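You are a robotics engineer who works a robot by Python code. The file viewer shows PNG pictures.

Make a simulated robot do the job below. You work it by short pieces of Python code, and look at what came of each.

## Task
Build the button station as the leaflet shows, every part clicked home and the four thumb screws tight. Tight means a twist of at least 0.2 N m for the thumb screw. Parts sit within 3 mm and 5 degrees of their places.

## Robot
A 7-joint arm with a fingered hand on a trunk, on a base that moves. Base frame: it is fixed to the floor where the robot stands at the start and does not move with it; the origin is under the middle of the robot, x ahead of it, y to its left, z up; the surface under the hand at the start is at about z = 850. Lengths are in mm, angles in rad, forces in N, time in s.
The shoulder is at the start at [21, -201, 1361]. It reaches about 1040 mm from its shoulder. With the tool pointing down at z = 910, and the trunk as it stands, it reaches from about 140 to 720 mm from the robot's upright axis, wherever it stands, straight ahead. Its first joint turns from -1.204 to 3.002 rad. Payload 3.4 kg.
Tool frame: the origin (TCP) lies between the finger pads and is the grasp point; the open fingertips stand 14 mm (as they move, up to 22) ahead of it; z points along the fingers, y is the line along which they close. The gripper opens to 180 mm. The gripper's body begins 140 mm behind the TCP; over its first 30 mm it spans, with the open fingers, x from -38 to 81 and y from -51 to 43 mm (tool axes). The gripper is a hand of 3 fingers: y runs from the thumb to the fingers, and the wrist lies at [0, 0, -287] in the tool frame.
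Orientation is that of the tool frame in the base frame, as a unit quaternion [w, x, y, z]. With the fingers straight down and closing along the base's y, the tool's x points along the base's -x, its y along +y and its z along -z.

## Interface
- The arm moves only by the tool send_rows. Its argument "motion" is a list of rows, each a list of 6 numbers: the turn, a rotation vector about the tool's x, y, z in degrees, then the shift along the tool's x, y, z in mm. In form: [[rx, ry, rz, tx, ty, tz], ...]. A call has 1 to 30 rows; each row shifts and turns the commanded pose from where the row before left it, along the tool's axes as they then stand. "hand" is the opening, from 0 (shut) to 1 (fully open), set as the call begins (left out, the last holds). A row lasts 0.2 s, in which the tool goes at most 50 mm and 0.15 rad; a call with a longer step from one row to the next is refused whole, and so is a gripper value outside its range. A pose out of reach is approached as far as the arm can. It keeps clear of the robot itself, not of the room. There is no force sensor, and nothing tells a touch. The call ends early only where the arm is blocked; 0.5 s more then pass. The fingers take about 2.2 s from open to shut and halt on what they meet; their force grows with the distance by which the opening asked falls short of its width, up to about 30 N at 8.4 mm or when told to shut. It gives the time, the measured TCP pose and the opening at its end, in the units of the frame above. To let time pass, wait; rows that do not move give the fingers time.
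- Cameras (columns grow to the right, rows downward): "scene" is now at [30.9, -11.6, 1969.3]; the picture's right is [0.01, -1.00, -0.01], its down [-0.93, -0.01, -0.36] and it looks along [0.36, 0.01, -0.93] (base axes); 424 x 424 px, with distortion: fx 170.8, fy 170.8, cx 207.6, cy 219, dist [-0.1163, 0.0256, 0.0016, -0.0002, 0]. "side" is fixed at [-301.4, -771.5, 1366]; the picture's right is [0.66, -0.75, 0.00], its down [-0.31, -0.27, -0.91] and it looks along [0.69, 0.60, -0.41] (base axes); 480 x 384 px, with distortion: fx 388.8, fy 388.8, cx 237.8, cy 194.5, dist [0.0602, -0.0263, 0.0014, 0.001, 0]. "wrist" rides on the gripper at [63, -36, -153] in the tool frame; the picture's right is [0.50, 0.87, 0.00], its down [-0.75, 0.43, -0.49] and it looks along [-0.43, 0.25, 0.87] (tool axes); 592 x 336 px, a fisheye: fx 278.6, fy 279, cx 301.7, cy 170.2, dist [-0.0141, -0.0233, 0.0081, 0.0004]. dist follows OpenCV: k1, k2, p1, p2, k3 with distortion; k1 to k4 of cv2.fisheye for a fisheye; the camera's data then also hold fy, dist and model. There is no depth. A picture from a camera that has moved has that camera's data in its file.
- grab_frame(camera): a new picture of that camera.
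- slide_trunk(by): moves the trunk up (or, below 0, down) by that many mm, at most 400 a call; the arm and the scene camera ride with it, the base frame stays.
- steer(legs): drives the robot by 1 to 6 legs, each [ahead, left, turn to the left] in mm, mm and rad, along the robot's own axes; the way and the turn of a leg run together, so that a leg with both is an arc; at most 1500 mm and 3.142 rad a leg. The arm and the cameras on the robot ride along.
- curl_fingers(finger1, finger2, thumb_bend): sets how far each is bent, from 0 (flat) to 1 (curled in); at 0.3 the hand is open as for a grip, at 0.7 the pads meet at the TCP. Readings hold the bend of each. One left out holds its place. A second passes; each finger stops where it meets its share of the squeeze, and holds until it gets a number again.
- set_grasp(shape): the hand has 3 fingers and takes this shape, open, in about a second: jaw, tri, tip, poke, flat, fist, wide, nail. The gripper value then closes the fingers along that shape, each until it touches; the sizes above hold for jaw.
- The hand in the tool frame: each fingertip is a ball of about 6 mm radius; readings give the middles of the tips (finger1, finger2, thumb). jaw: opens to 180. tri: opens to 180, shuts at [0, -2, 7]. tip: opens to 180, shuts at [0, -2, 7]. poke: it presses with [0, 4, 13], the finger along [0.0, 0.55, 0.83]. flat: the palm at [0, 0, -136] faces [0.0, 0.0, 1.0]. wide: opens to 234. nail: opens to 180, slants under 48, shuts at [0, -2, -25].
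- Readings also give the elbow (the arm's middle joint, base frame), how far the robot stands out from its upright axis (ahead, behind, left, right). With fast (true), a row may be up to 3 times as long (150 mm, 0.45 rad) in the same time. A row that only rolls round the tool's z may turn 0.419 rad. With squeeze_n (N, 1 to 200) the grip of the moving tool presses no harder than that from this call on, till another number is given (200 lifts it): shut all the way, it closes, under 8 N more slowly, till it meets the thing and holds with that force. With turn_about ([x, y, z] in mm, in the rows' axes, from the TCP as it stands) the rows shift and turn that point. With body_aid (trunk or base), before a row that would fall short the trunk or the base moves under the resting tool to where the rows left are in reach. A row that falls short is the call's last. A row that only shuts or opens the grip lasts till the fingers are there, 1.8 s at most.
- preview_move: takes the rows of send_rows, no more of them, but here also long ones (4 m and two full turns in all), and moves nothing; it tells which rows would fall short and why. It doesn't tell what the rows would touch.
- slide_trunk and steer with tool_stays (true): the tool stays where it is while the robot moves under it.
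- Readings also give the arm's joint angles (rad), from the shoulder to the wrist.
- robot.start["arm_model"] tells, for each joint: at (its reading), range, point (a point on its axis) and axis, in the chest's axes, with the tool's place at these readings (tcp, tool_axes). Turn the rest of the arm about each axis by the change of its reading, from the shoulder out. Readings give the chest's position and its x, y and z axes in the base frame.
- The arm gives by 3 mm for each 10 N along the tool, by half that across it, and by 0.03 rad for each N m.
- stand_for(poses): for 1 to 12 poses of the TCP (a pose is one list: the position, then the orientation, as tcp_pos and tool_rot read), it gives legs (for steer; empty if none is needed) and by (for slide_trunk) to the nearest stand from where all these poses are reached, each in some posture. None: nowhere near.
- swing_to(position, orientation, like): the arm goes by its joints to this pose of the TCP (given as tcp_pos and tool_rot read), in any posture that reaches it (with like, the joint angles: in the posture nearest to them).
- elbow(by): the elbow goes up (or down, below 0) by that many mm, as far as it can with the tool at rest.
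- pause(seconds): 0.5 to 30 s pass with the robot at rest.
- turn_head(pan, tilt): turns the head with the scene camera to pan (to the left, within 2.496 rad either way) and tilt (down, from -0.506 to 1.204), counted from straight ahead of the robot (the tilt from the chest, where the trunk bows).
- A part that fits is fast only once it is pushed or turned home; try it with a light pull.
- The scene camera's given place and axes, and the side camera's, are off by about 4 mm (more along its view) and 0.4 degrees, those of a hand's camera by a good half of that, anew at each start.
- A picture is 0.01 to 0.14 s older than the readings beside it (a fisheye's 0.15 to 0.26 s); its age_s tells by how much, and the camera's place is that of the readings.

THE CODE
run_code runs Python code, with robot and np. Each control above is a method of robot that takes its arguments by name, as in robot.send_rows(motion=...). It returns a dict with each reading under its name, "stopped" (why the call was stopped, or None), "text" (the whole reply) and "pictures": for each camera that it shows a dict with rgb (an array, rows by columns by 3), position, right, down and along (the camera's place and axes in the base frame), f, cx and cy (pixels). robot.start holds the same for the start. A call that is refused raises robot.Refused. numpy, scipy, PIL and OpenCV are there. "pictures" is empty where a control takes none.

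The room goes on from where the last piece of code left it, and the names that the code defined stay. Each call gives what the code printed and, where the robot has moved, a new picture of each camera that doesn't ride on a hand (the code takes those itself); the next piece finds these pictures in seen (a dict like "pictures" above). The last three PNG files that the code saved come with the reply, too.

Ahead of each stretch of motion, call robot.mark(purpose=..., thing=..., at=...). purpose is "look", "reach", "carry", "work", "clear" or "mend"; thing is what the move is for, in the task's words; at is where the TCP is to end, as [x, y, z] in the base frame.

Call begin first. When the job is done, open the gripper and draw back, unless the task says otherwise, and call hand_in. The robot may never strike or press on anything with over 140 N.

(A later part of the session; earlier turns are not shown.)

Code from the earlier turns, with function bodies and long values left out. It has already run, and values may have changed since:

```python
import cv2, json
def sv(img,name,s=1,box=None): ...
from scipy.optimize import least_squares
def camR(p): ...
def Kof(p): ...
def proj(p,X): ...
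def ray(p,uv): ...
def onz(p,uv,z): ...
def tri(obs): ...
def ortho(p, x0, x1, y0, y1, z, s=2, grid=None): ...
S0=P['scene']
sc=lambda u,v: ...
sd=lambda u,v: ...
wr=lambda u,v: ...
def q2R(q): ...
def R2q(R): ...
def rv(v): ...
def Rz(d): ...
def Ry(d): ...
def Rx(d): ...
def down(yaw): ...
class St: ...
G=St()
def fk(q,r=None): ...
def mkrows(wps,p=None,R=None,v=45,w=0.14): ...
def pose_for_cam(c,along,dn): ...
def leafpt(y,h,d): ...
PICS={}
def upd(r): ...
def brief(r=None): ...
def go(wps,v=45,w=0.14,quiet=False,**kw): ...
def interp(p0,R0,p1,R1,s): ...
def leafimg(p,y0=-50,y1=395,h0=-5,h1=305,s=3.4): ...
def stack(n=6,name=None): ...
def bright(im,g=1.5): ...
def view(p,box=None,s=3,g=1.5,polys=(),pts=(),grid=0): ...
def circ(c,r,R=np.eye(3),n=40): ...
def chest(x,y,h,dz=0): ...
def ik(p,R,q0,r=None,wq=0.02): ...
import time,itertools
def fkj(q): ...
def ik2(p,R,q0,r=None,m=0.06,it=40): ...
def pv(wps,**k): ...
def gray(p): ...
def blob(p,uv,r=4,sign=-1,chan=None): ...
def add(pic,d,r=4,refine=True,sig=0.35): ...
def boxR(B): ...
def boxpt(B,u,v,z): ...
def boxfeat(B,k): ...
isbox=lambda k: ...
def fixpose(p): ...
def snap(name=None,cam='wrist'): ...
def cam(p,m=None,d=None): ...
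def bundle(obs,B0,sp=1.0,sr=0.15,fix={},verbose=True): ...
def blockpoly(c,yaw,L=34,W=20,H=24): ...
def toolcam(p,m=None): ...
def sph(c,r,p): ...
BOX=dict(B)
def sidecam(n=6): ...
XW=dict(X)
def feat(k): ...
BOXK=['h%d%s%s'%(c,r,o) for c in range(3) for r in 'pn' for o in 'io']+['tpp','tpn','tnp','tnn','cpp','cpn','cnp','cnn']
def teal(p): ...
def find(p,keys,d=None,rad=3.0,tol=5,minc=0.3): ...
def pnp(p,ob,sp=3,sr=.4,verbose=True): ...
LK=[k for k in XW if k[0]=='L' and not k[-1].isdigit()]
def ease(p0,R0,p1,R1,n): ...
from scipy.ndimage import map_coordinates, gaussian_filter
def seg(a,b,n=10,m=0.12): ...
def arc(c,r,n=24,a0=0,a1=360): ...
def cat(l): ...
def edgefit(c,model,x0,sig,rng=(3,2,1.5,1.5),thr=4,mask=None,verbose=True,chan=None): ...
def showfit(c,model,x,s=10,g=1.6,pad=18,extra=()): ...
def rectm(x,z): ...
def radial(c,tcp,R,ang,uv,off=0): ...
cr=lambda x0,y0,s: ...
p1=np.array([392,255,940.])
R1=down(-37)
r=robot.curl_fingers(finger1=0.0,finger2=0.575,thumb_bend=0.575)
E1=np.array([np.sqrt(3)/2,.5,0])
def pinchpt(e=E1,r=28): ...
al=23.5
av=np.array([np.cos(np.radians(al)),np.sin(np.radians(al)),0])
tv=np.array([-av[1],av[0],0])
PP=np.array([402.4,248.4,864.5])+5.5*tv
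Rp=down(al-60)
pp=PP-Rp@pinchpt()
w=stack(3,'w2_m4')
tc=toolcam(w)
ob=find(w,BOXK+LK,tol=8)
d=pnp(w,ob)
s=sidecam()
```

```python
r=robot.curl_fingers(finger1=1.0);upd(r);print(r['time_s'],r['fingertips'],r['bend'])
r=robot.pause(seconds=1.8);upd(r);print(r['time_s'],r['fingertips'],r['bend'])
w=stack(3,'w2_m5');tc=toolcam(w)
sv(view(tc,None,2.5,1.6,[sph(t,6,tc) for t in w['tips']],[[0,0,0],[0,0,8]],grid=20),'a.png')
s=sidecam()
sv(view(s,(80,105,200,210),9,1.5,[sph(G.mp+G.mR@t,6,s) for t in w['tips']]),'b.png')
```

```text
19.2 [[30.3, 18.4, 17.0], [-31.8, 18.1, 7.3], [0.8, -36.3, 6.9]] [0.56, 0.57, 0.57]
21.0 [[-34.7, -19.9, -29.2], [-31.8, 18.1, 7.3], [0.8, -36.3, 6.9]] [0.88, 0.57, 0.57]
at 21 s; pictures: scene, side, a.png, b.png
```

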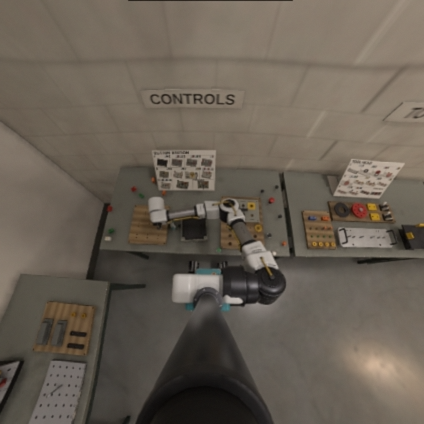

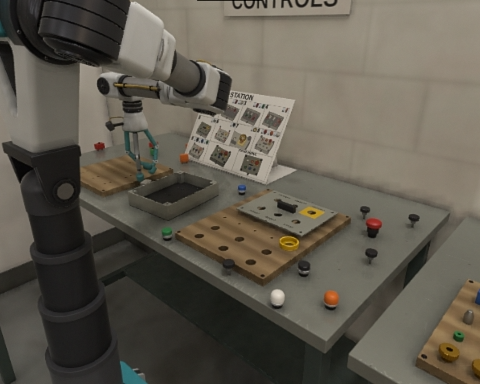

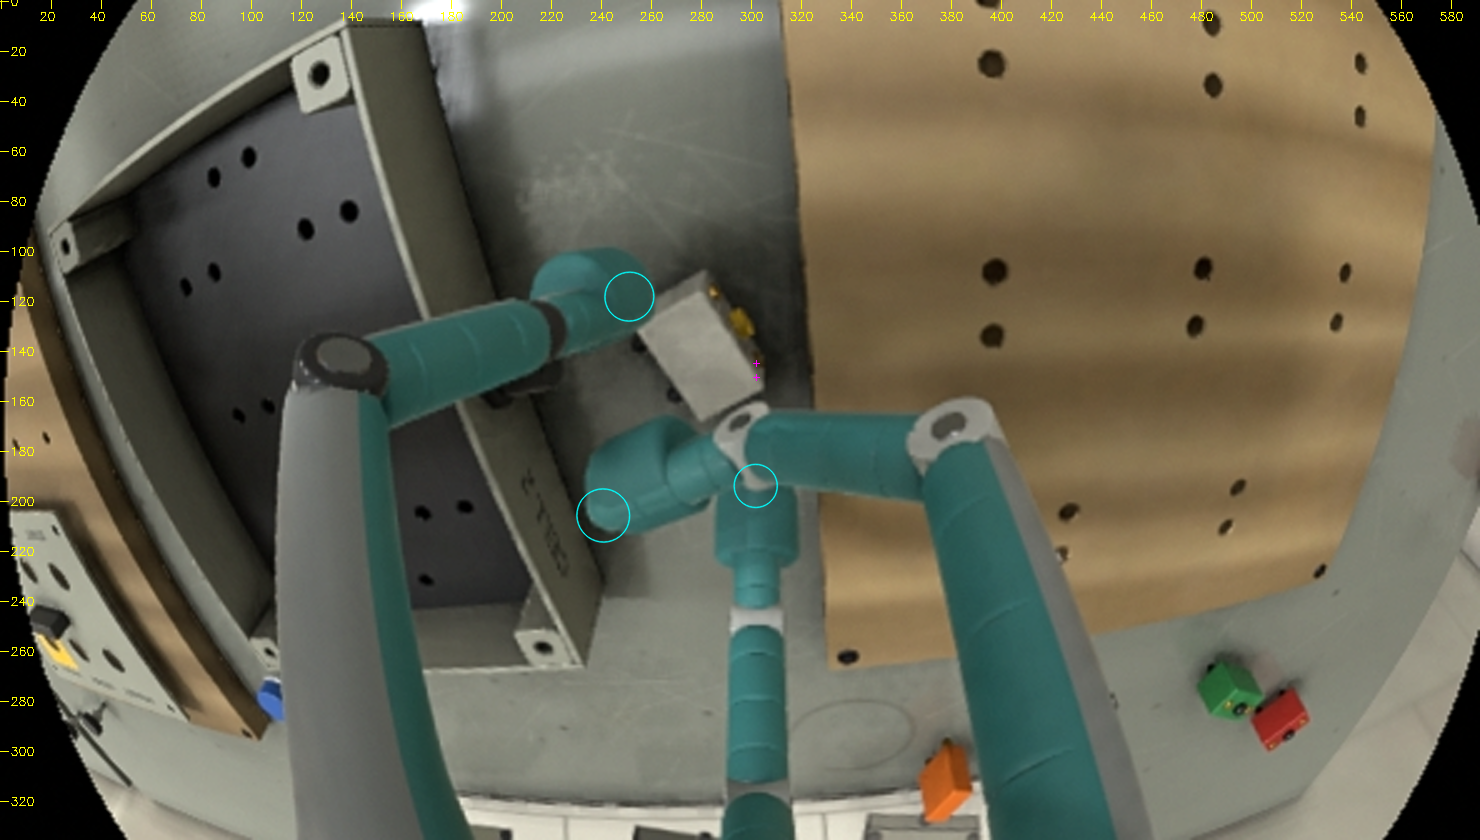

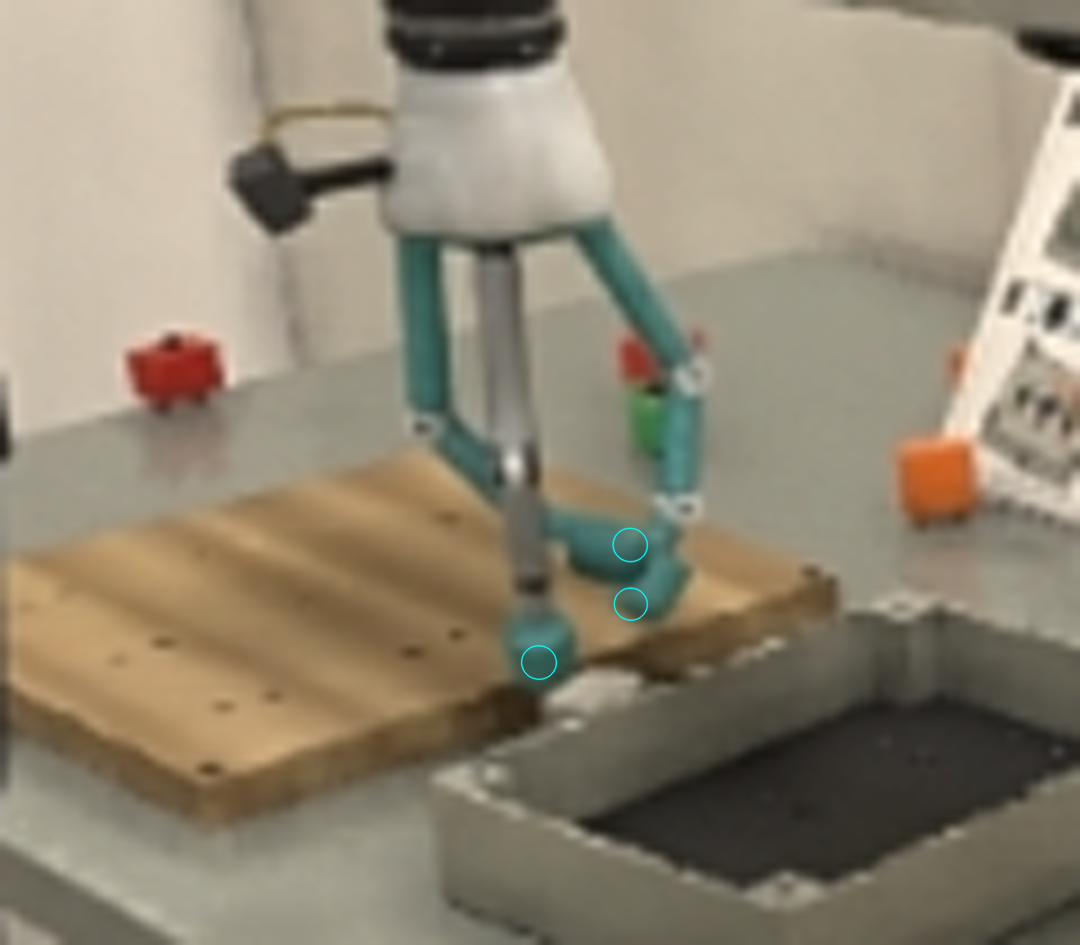

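```python
def slot(c,r): return boxpt(BOX,(c-1)*BOX['cu'],r*BOX['rv'],BOX['zf'])
print([slot(c,r) for r in(-1,1) for c in (0,1,2)],boxpt(BOX,-90.6,0,0),boxpt(BOX,90.6,0,0),onz(S0,[(148,258)],0))
Q0=np.array([1.1,.4,-1.3,1.7,1.1,-1.6,0.])
def reach(p,R,b,m=0.08): return ik2(np.array(p,float),R,Q0,chest(*b),m=m,it=30)
res=[]
NEAR=[(345,59,935),(340,131,935),(310,93,940),(343,137,885)]
FAR=[(300,692,882),(355,678,882),(515,727,882),(681,566,882),(757,426,885),(625,497,882)]
for x,y,h in itertools.product([-60,-40,-20,0,20,40],[330,360,385],[0.1,0.2,0.3,0.4,0.5]):
    if (19+x)*np.sin(h)+(692-y)*np.cos(h)<290: continue
    en=[reach(p,down(0),(x,y,h,72))[1] for p in NEAR]
    ef=[min(reach(p,down(0),(x,y,h,dz))[1] for dz in (72,-100)) for p in FAR]
    res.append((max(en+ef),(x,y,h),np.round(en),np.round(ef)))
res.sort(key=lambda a:a[0])
for a in res[:12]:print(a)
```

```text
[array([344.82,  59.21, 861.81]), array([402.51,  63.3 , 861.81]), array([460.2 ,  67.38, 861.81]), array([339.74, 131.04, 861.81]), array([397.43, 135.13, 861.81]), array([455.12, 139.21, 861.81])] [309.6   92.81   0.  ] [490.35 105.61   0.  ] [301.79 695.76  -0.  ]
(np.float64(10.084865100364357), (-20, 385, 0.3), array([ 0.,  7., 10.,  0.]), array([0., 0., 0., 0., 0., 0.]))
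(np.float64(10.800451232176737), (-20, 385, 0.2), array([ 0.,  0., 11.,  0.]), array([0., 0., 0., 0., 4., 0.]))
(np.float64(12.38492914847268), (-40, 360, 0.4), array([ 0.,  7., 12.,  0.]), array([0., 0., 0., 0., 0., 0.]))
(np.float64(12.725263978009453), (0, 385, 0.2), array([ 0.,  0., 13.,  0.]), array([0., 0., 0., 0., 0., 0.]))
(np.float64(13.295933557504554), (-20, 360, 0.2), array([0., 0., 6., 0.]), array([ 0.,  0.,  5.,  4., 13.,  0.]))
(np.float64(13.435221741218433), (-40, 360, 0.3), array([ 0.,  0., 13.,  0.]), array([ 0.,  0.,  0.,  2., 13.,  0.]))
(np.float64(14.07663082637035), (-60, 330, 0.5), array([ 0.,  4., 14.,  0.]), array([0., 0., 0., 0., 2., 0.]))
(np.float64(14.539937730501833), (20, 385, 0.1), array([ 0.,  0., 15.,  0.]), array([0., 0., 2., 0., 0., 0.]))
(np.float64(15.59296731047085), (-20, 360, 0.3), array([ 0.,  0., 16.,  0.]), array([0., 0., 0., 0., 0., 0.]))
(np.float64(17.73939653521894), (-40, 330, 0.4), array([ 0.,  0., 18.,  0.]), array([0., 0., 0., 0., 3., 0.]))
(np.float64(17.8994516894644), (0, 360, 0.2), array([ 0.,  2., 18.,  0.]), array([0., 0., 0., 0., 0., 0.]))
(np.float64(18.204136984584814), (0, 385, 0.1), array([0., 0., 3., 0.]), array([ 0.,  0., 18.,  0.,  5.,  0.]))
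at 21 s; pictures: none, as the robot has not moved
```

```python
def legto(x,y,h):
    bx,by,bh=G.r['robot x, y, heading'];dv=Rz(-np.degrees(bh))[:2,:2]@np.array([x-bx,y-by]);th=h-bh
    k=1 if abs(th)<1e-4 else np.sin(th/2)/(th/2)
    a=Rz(-np.degrees(th/2))[:2,:2]@dv/k
    return [float(a[0]),float(a[1]),float(th)]
r=robot.curl_fingers(finger2=0.595,thumb_bend=0.595);upd(r);print(r['fingertips'],r['bend'])
leg=legto(-20,378,0.25);print(leg)
r=robot.steer(legs=[leg],tool_stays=True);upd(r);print(r['text']);brief()
w=stack(3,'w2_m6');tc=toolcam(w)
ob=find(w,BOXK+LK,tol=8);d=pnp(w,ob);print('true tcp',w['tcp']+d[:3],'cmd',G.p)
sv(view(tc,None,2.5,1.6,[sph(t,6,tc) for t in w['tips']],[[0,0,0],[0,0,8]],grid=20),'a.png')
```

```text
[[-37.7, -21.9, -69.0], [-27.1, 16.5, 7.4], [-0.3, -31.0, 8.0]] [0.99, 0.59, 0.59]
[24.885039254974263, 379.1496842231227, 0.248]
time_s: 30.8
tcp_pos: [396.9, 266.7, 904.3]
tool_rot: [-0.001, 0.315, 0.949, 0.001]
gripper_width: 71.0
shape: fingers
bend: [1.0, 0.59, 0.59]
fingertips: [[-38.0, -21.0, -69.7], [-27.1, 16.5, 7.4], [-0.3, -31.0, 8.0]]
joint angles: [1.122, 1.08, -1.649, 2.382, 1.07, -1.408, 0.665]
elbow: [305.6, -81.2, 1266.7]
trunk travel left (down, up): [-465.0, 77.0]
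robot x, y, heading: [-20.9, 380.5, 0.246]
stands out: [452.0, 261.0, 258.0, 599.0]
chest position: [-16.7, 375.7, 1359.7]
chest axes: [[0.9708, 0.2399, -0.0051], [-0.2399, 0.9708, 0.0045], [0.0061, -0.0031, 1.0]]
head pan, tilt: [0.014, 1.201]
t 30.8 stop None tcp [396.9 266.7 904.3] err [2.28 0.42 0.5 ] rot err deg [ 0.14  0.07 -0.22] w 71.0 q [ 1.12  1.08 -1.65  2.38  1.07 -1.41  0.67]
pnp d [-1.69  0.47  1.14 -0.07  0.16 -0.2 ] sd [0.09 0.13 0.09 0.04 0.08 0.02] n 22 med 0.17 [('h1pi', [0.8, 0.5])]
true tcp [394.29 265.74 904.66] cmd [394.62 266.28 903.8 ]
at 31 s; pictures: scene, side, a.png
```

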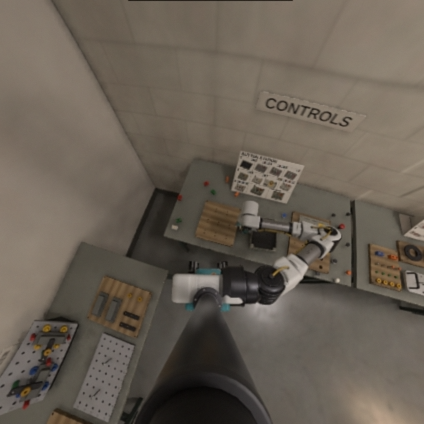

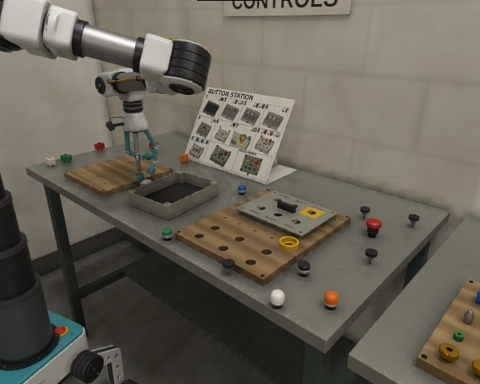

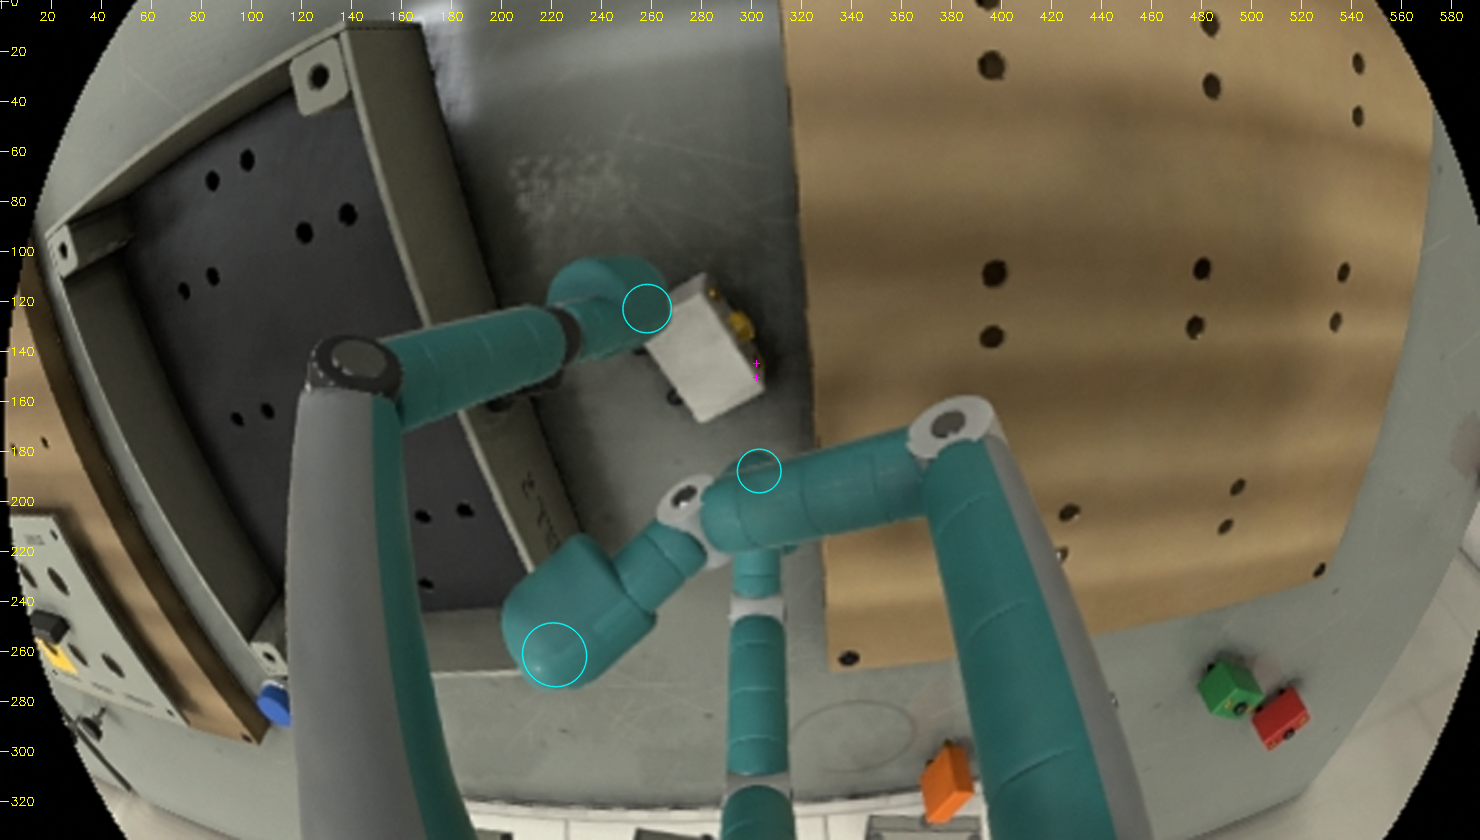

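```python
TILT=40
Rp=rv(-np.radians(TILT)*av)@down(al-60)
PP=np.array([402.4,248.4,865.])+5.0*tv
pp=PP-Rp@pinchpt()
Rs=Rx(90-TILT)@down(-60-1.3);print('placing: tool z',Rs[:,2])
print(XW['Ld'],XW['Le'],XW['Lf'],XW['Lg'])
for ks in(('Ld','Le'),('Lf','Lg')):
    H=(XW[ks[0]]+XW[ks[1]])/2
    ps=H+[0,0,25]-Rs@pinchpt()
    pv([(pp+[0,0,28],Rp),(pp,Rp),(pp+[0,0,50],Rp),(ps+[0,0,30],Rs),(ps,Rs)])
def about(p0,R0,p1,R1,off,n,smooth=True):
    s=np.linspace(0,1,n+1)[1:]
    if smooth: s=s*s*(3-2*s)
    out=[]
    for a in s:
        c,R=interp(p0+R0@off,R0,p1+R1@off,R1,a);out.append((c-R@off,R,50,.15))
    return out
go(about(G.p,G.R,pp+[0,0,26],Rp,pinchpt(),9));print(G.r['fingertips'])
w=stack(3,'w2_m7');tc=toolcam(w)
ob=find(w,BOXK+LK,tol=8);d=pnp(w,ob);print('true tcp',w['tcp']+d[:3],'cmd',G.p)
sv(view(tc,None,2.5,1.6,[sph(t,6,tc) for t in w['tips']],[pinchpt()],grid=20),'a.png')
s=sidecam()
sv(view(s,(60,105,200,210),9,1.5,[sph(G.mp+G.mR@t,6,s) for t in w['tips']]),'b.png')
```

```text
placing: tool z [ 0.    0.77 -0.64]
[385.61 411.01 871.83] [405.52 410.5  871.83] [387.11 485.6  871.83] [406.77 485.41 871.84]
21 every row is in reach
fingertips at the last pose, as now bent (base frame): [[396.0, 334.0, 923.0], [425.0, 410.0, 896.0], [371.0, 412.0, 896.0]]
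21 every row is in reach
fingertips at the last pose, as now bent (base frame): [[398.0, 409.0, 923.0], [426.0, 485.0, 896.0], [372.0, 486.0, 896.0]]
t 33.2 stop None tcp [395.9 266.4 887. ] err [ 1.64 -0.72 -0.59] rot err deg [ 0.31 -0.03 -0.12] w 71.0 q [ 1.27  0.52 -2.05  2.21  1.03 -1.96  1.17]
[[-38.0, -21.0, -69.7], [-27.1, 16.5, 7.4], [-0.3, -31.0, 8.0]]
pnp d [-0.83 -0.61  1.94  0.06  0.14 -0.17] sd [0.11 0.1  0.12 0.04 0.1  0.04] n 15 med 0.32 [('tpp', [4.8, -1.9]), ('cpn', [0.4, -1.3]), ('cnp', [2.1, -0.6])]
true tcp [395.   265.55 888.58] cmd [394.26 267.12 887.59]
at 33 s; pictures: scene, side, a.png, b.png
```

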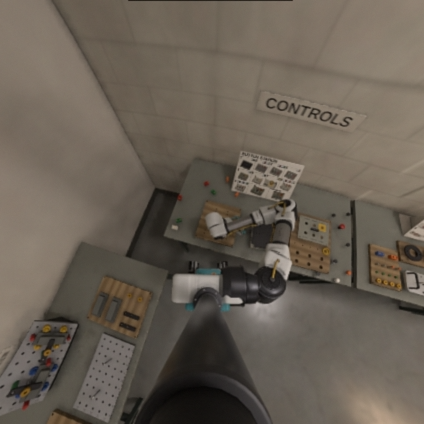

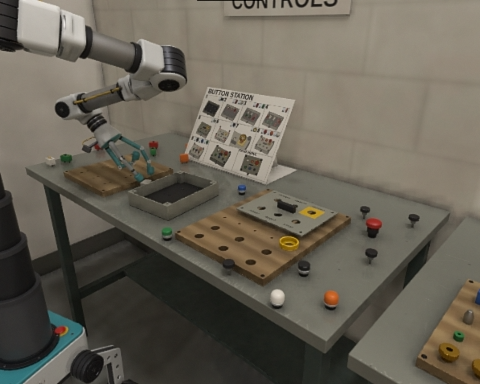

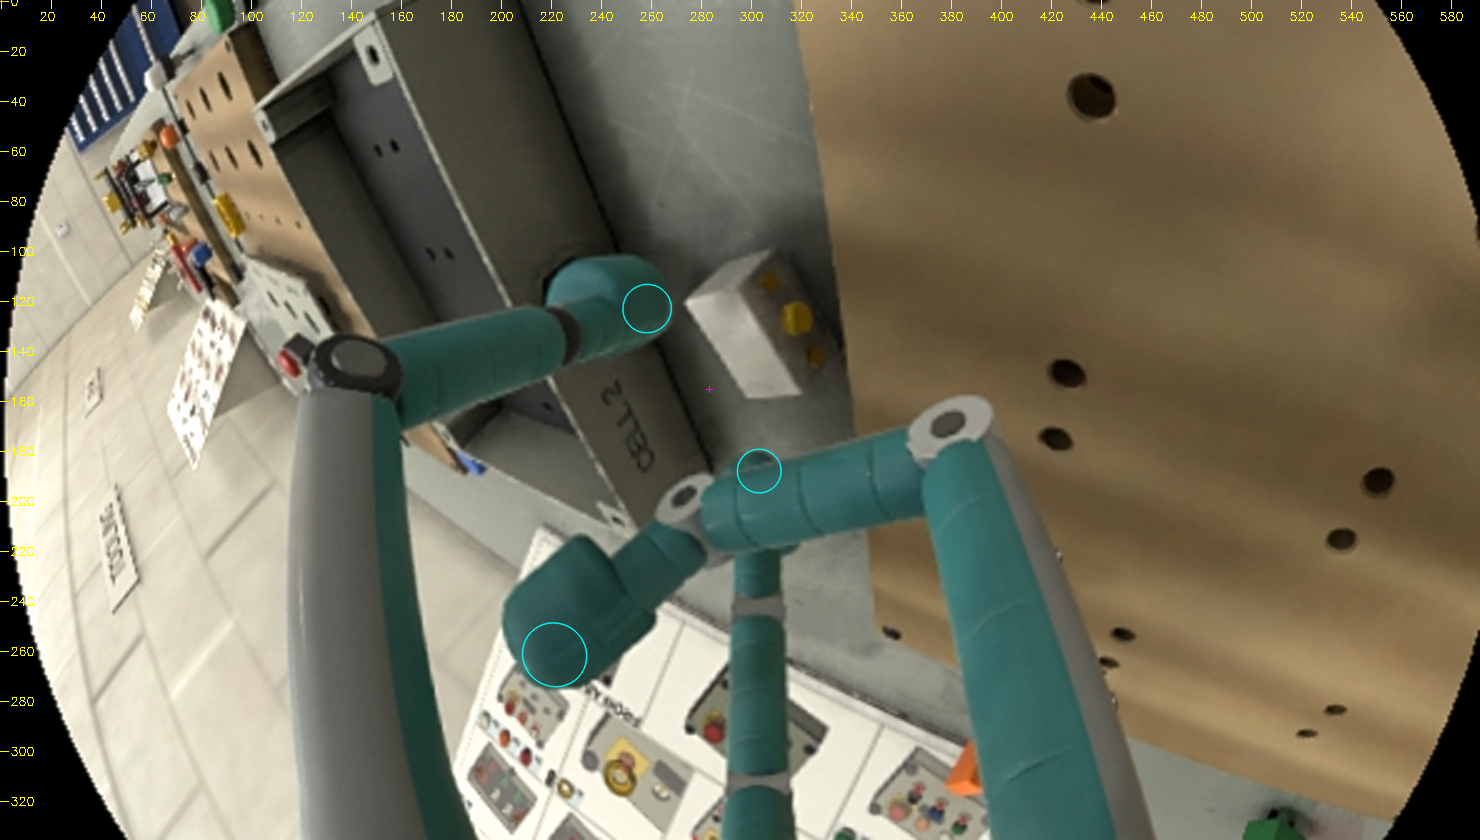

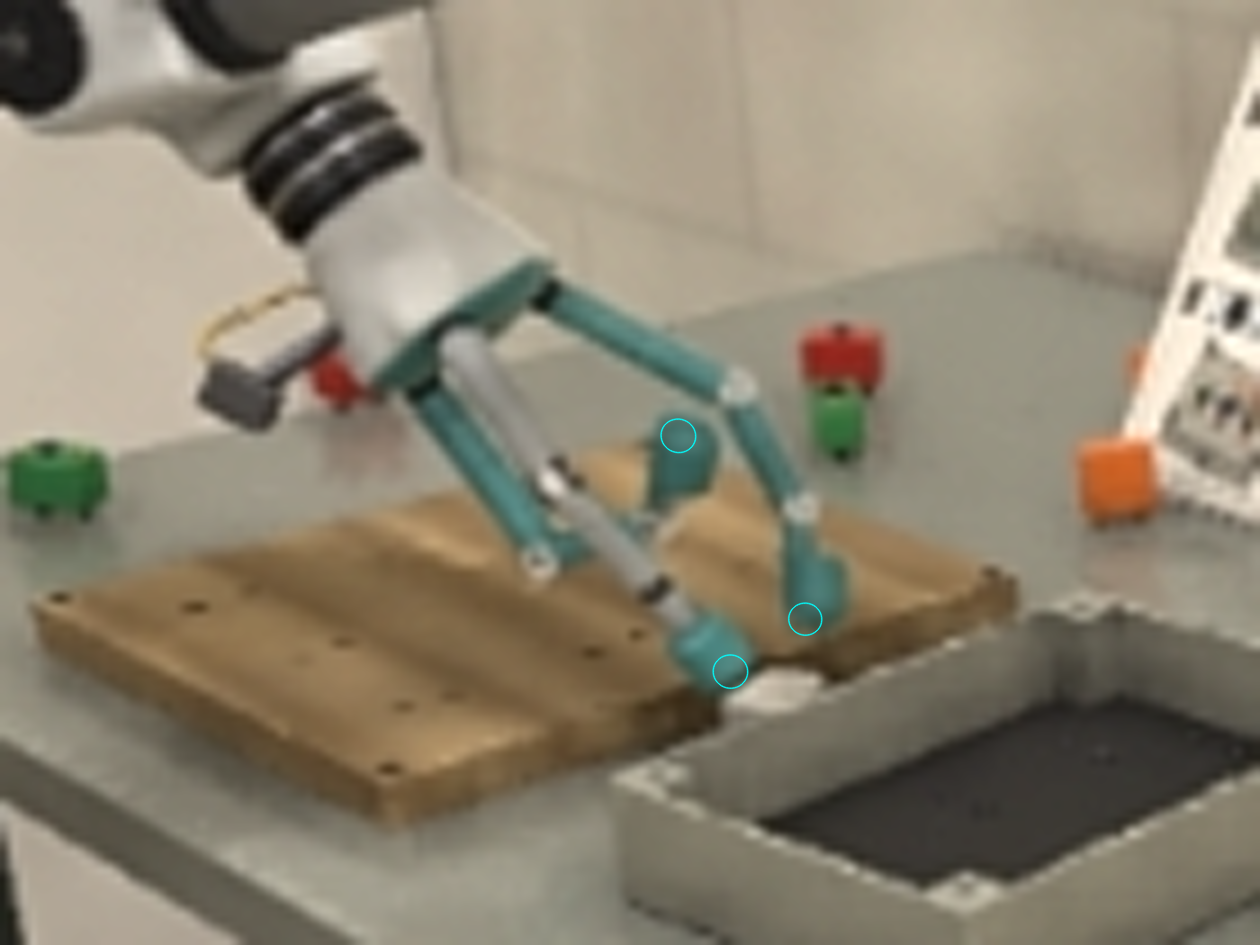

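```python
def cuboid(T,R,L,W,H,eye,n=9,only=None):
    """top-face centre T, axes R; edges visible from eye"""
    e=R.T@(eye-T);lo=np.array([-L/2,-W/2,-H]);hi=np.array([L/2,W/2,0]);out=[]
    vis=lambda a,s:(e[a]>hi[a]+3) if s else (e[a]<lo[a]-3)
    keys=[]
    for a in range(3):
        b,c=[i for i in range(3) if i!=a]
        for sb in(0,1):
            for sc_ in(0,1):
                if (only is None and(vis(b,sb) or vis(c,sc_))) or (only is not None and (a,sb,sc_) in only):
                    p=np.zeros(3);p[b]=(lo,hi)[sb][b];p[c]=(lo,hi)[sc_][c];q=p.copy();p[a]=lo[a];q[a]=hi[a]
                    out.append(seg(T+R@p,T+R@q,n));keys.append((a,sb,sc_))
    return cat(out),keys
def edgefitN(cs,models,x0,sig,rng=(3,2,1.5,1.5),thr=4,verbose=True):
    imgs=[gaussian_filter(c['rgb'].astype(float),(.5,.5,0)) for c in cs];tms=[cv2.dilate(teal(c).astype(np.uint8),np.ones((3,3))) for c in cs]
    x=np.array(x0,float);x0=x.copy();sig=np.array(sig,float)
    for R in rng:
        data=[]
        for c,model,img,tm in zip(cs,models,imgs,tms):
            Pp,Tt=model(x);uv=proj(c,Pp);t=proj(c,Pp+.1*Tt)-uv;t/=np.linalg.norm(t,axis=1)[:,None];n=np.c_[-t[:,1],t[:,0]]
            s=np.arange(-R-.5,R+.51,.125);S=uv[:,None]+n[:,None]*s[None,:,None]
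            prof=np.stack([map_coordinates(img[...,k],[S[...,1],S[...,0]],order=3,mode='nearest') for k in range(3)],-1)
            g=np.linalg.norm(prof[:,8:]-prof[:,:-8],axis=2);sm=s[4:-4];i=g.argmax(1);gm=g.max(1)
            ok=(gm>thr)&(i>0)&(i<len(sm)-1);Q=uv+n*sm[i][:,None]
            ok&=map_coordinates(tm,[Q[:,1],Q[:,0]],order=0,mode='constant',cval=1)==0
            data.append((Q,n,ok))
        f=lambda y:np.concatenate([(((proj(c,mo(y)[0])-Q)*n).sum(1)/.3)[ok] for c,mo,(Q,n,ok) in zip(cs,models,data)]+[(y-x0)/sig])
        so=least_squares(f,x,loss='cauchy',f_scale=1.5);x=so.x
    N=sum(a[2].sum() for a in data);e=f(x)[:N]*.3;sd=np.sqrt(np.diag(np.linalg.inv(so.jac.T@so.jac)))
    if verbose:print('fit',x,'sd',sd,'n',N,'med|e|',np.median(abs(e)).round(2))
    return x
def ccam(name):
    p=PICS[name];ob=find(p,BOXK+LK,tol=6);return cam(p,None,pnp(p,ob,verbose=False))
cs=[ccam(n) for n in('w2_m1','w2_m2','w2_m4','w2_m6','w2_m7')]
def lying(x):
    R=Rz(x[3])@Rx(-90);return x[:3]+R[:,2]*x[6]/2,R
x0=np.array([402.4,248.4,863.3,23.5,35.8,21.4,22.8])
def mk(c):
    keys=cuboid(*lying(x0),*x0[4:7],c['position'])[1]
    return lambda x:cuboid(*lying(x),*x[4:7],c['position'],only=keys)[0]
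ms=[mk(c) for c in cs]
x=edgefitN(cs,ms,x0,[3,3,3,3,2,2,2]);LY=x
sv(showfit(cs[-1],ms[-1],x,12),'a.png');sv(showfit(cs[2],ms[2],x,12),'b.png')
```

```text
fit [401.59 248.69 863.02  23.17  35.43  20.97  22.52] sd [0.05 0.03 0.1  0.11 0.06 0.16 0.06] n 340 med|e| 0.13
at 33 s; pictures: a.png, b.png
```

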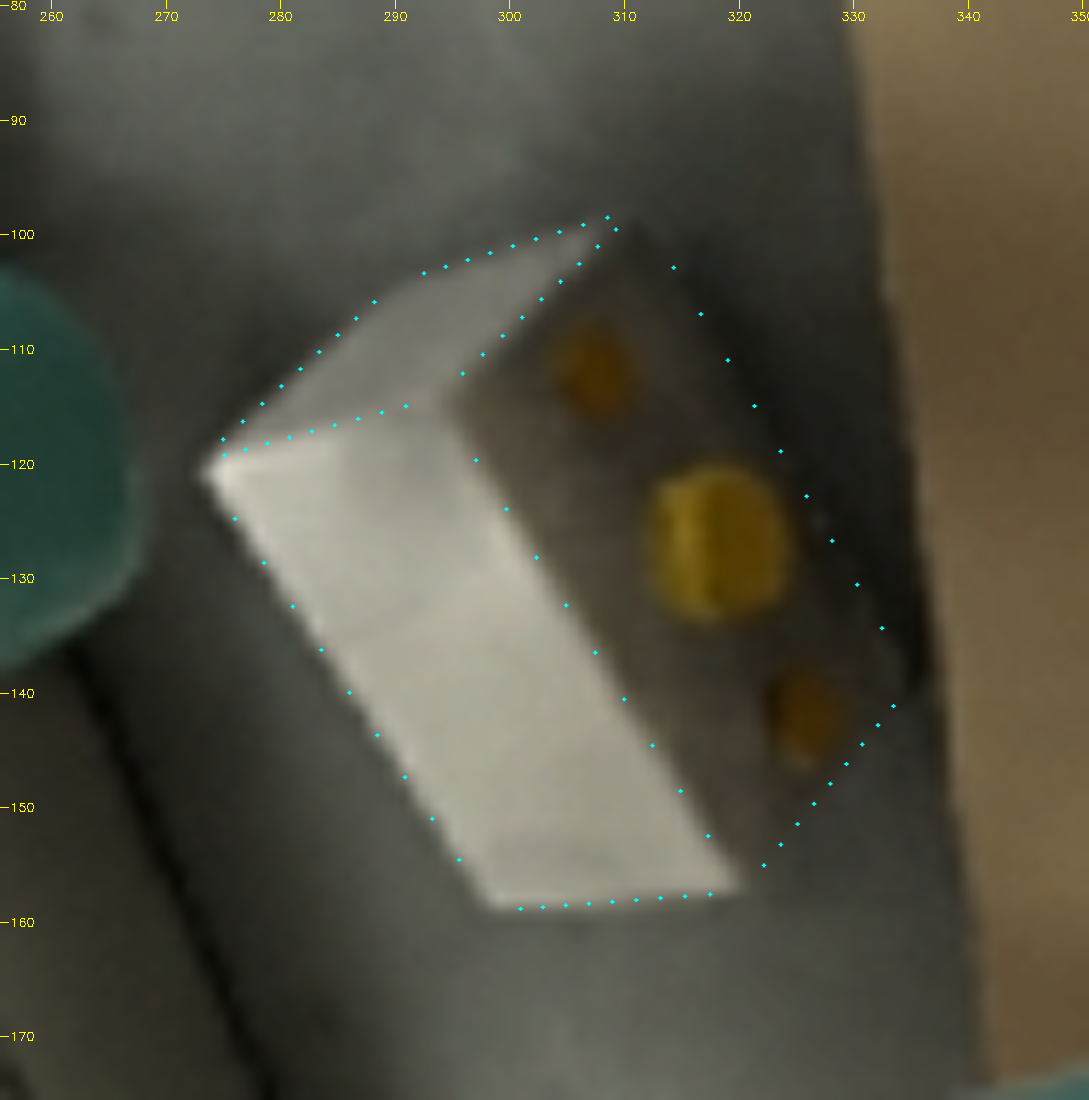

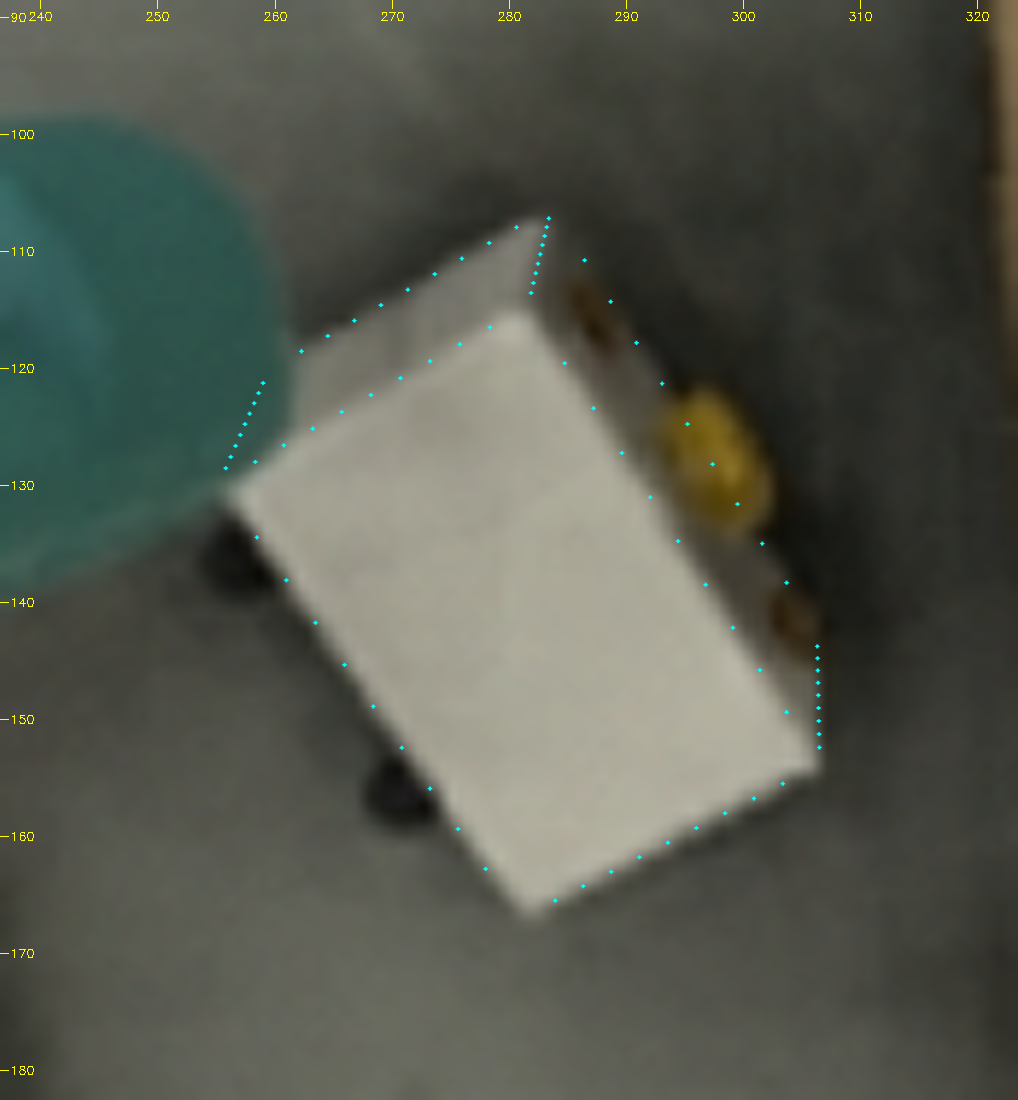

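```python
def truepose(p,d): return p['tcp']+d[:3],rv(np.radians(d[3:]))@p['R']
tp,tR=truepose(w,d)
PP=np.array([401.6,248.7,864.8])+4.5*tv
dl=PP-(tp+tR@pinchpt());print(dl)
go(ease(G.p,G.R,G.p+dl*[1,1,0]+[0,0,-10],G.R,2)[:1]+ease(G.p+dl*[1,1,0]+[0,0,-8],G.R,G.p+dl,G.R,5)[1:]);print(G.r['fingertips'])
w=stack(3,'w2_m8');tc=toolcam(w)
ob=find(w,BOXK+LK,tol=8,rad=4);d=pnp(w,ob);tp,tR=truepose(w,d);print('true tcp',tp,'cmd',G.p,'pinch err',tp+tR@pinchpt()-PP)
sv(view(tc,(200,70,420,240),6,2,[sph(t,6,tc) for t in w['tips']],[pinchpt()],grid=10),'a.png')
s=sidecam()
sv(view(s,(90,135,180,210),12,1.5,[sph(G.mp+G.mR@t,6,s) for t in w['tips']]),'b.png')
```

```text
[ -1.27   1.46 -27.12]
t 34.5 stop None tcp [393.5 269.3 861.3] err [0.51 0.72 0.83] rot err deg [ 0.24  0.1  -0.18] w 71.0 q [ 1.28  0.48 -2.13  2.15  1.02 -1.87  1.19]
[[-38.0, -21.0, -69.7], [-27.1, 16.5, 7.4], [-0.3, -31.0, 8.0]]
pnp d [ 0.76 -1.16 -0.38  1.63  0.58 -0.01] sd [0.26 0.26 0.14 0.11 0.16 0.09] n 11 med 0.53 [('h1ni', [1.3, 3.1]), ('h1no', [-1.3, -0.8]), ('tpn', [4.0, 4.5]), ('cnp', [-0.3, -2.6]), ('cnn', [-2.6, -2.8])]
true tcp [394.15 267.89 858.23] cmd [392.99 268.58 860.47] pinch err [ 0.49  0.81 -3.67]
at 35 s; pictures: scene, side, a.png, b.png
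```

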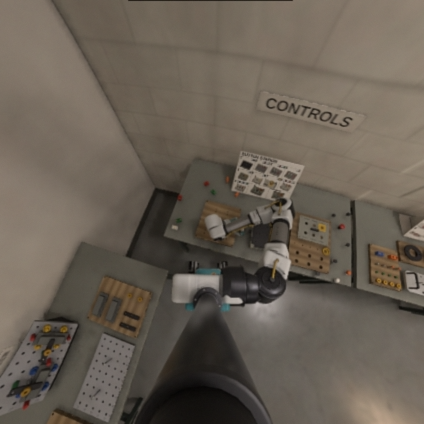

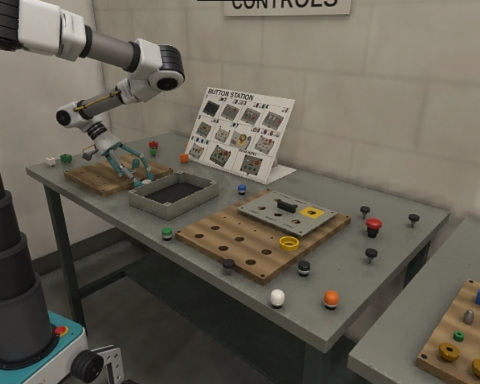

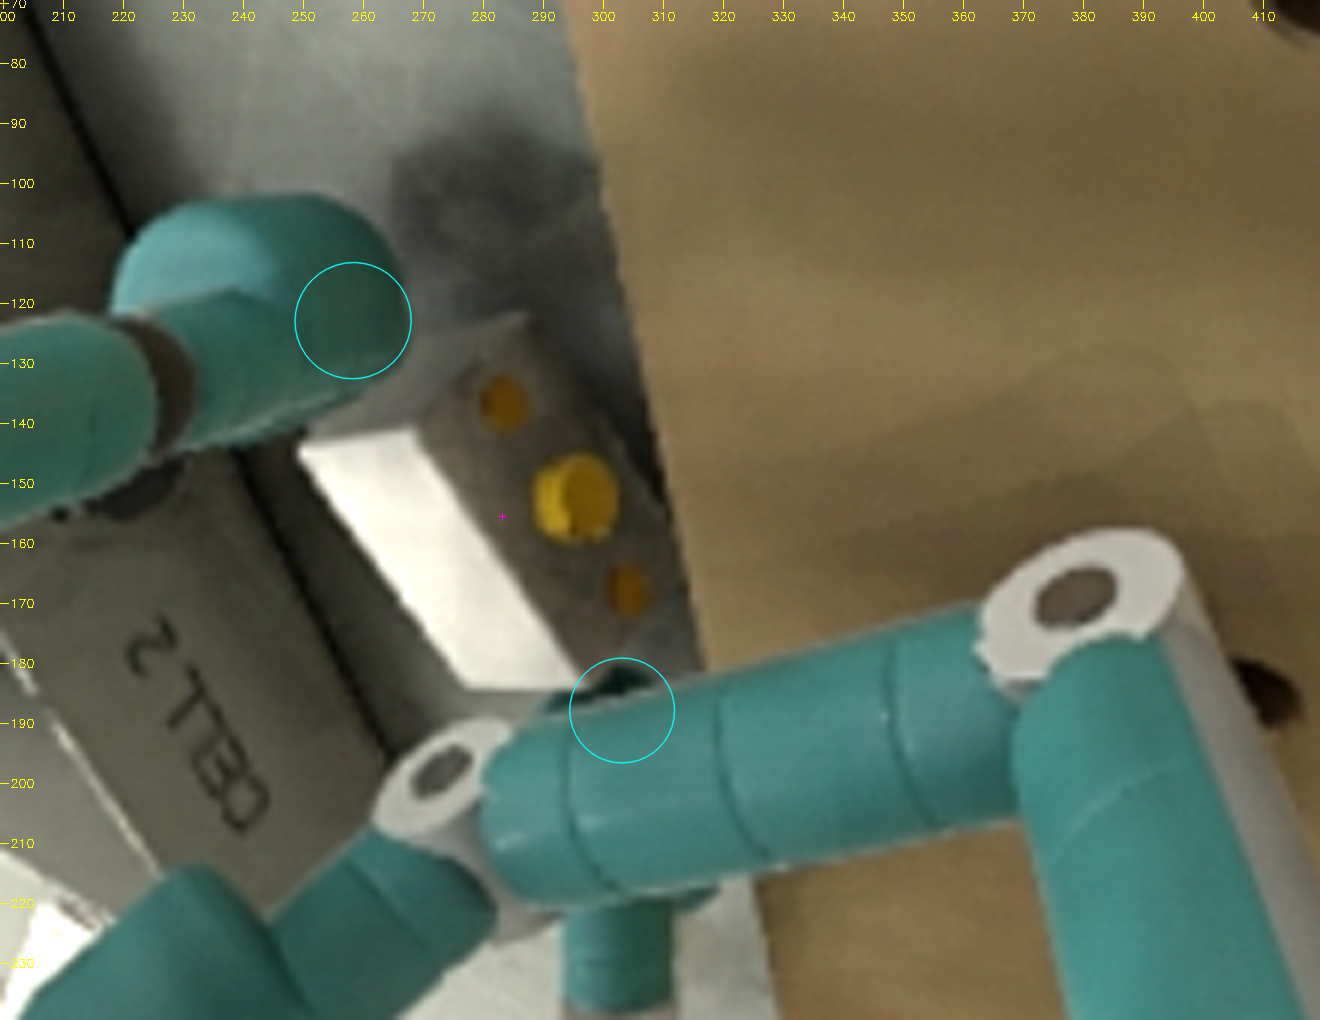

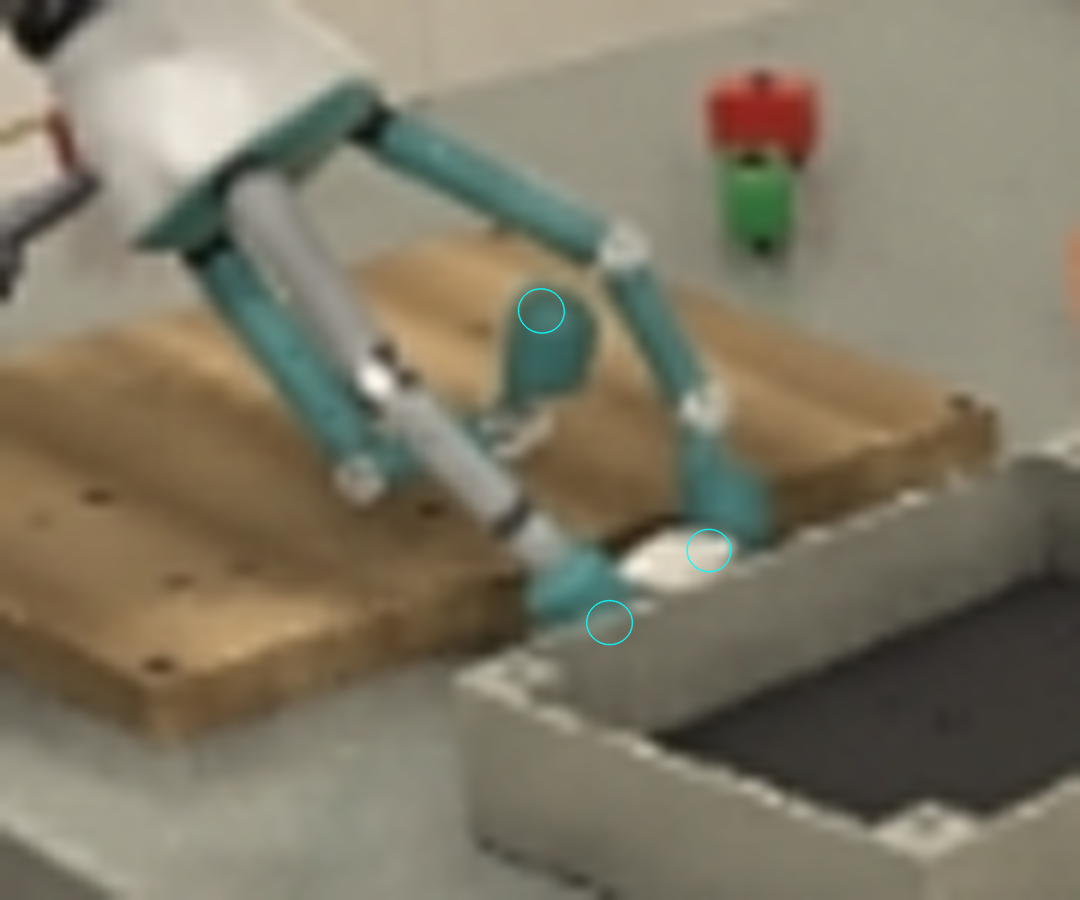

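```python
def fitblock(p,T0,R0,dims,sig=(3,3,3,3,3,3),verbose=True,rng=(3,2,1.5,1.5),thr=4):
    """block pose in the tool frame"""
    tc=toolcam(p);keys=cuboid(T0,R0,*dims,tc['position'])[1]
    mo=lambda x:cuboid(T0+x[:3],R0@rv(np.radians(x[3:])),*dims,tc['position'],only=keys)[0]
    x=edgefitN([tc],[mo],np.zeros(6),sig,rng=rng,verbose=verbose,thr=thr)
    return T0+x[:3],R0@rv(np.radians(x[3:])),(tc,mo,x)
DW=tuple(LY[4:7])
Tb,Rb=lying(LY)
T,Rr,fx=fitblock(w,G.R.T@(Tb-G.p),G.R.T@Rb,DW,sig=(2,2,2,.5,.5,.5),thr=2.5)
pb=Rr.T@(pinchpt()-T);print('pinch in block frame (along, across, below top)',pb)
sv(showfit(*fx,12,2),'a.png')
if abs(pb[0])<2 and abs(pb[1])<5 and -12<pb[2]<-4:
    r=robot.curl_fingers(finger2=0.68,thumb_bend=0.68);upd(r);brief();print(r['fingertips'],r['bend'])
    w=stack(3,'w2_m9');tc=toolcam(w)
    T,Rr,fx=fitblock(w,T,Rr,DW,sig=(2,2,2,3,3,3),thr=2.5);print(Rr.T@(pinchpt()-T))
    sv(showfit(*fx,12,2,extra=[sph(t,6,tc) for t in w['tips']]),'b.png')
```

```text
fit [ 1.67  1.93  1.27  0.2  -1.49 -0.18] sd [0.19 0.09 0.41 0.28 0.38 0.21] n 70 med|e| 0.18
pinch in block frame (along, across, below top) [-0.96 -3.4  -6.  ]
t 35.6 stop None tcp [394.  268.5 862.1] err [ 1.01 -0.08  1.63] rot err deg [ 0.03 -0.22 -0.25] w 70.9 q [ 1.28  0.48 -2.13  2.16  1.02 -1.88  1.2 ]
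[[-38.0, -21.0, -69.7], [-26.3, 21.6, 11.9], [0.3, -12.2, 7.2]] [1.0, 0.57, 0.67]
fit [ 1.61  1.96 -2.08  0.49  7.4   1.78] sd [0.43 0.21 0.91 0.34 0.83 0.74] n 31 med|e| 0.14
[-0.84 -3.39 -9.29]
at 36 s; pictures: scene, side, a.png, b.png
```

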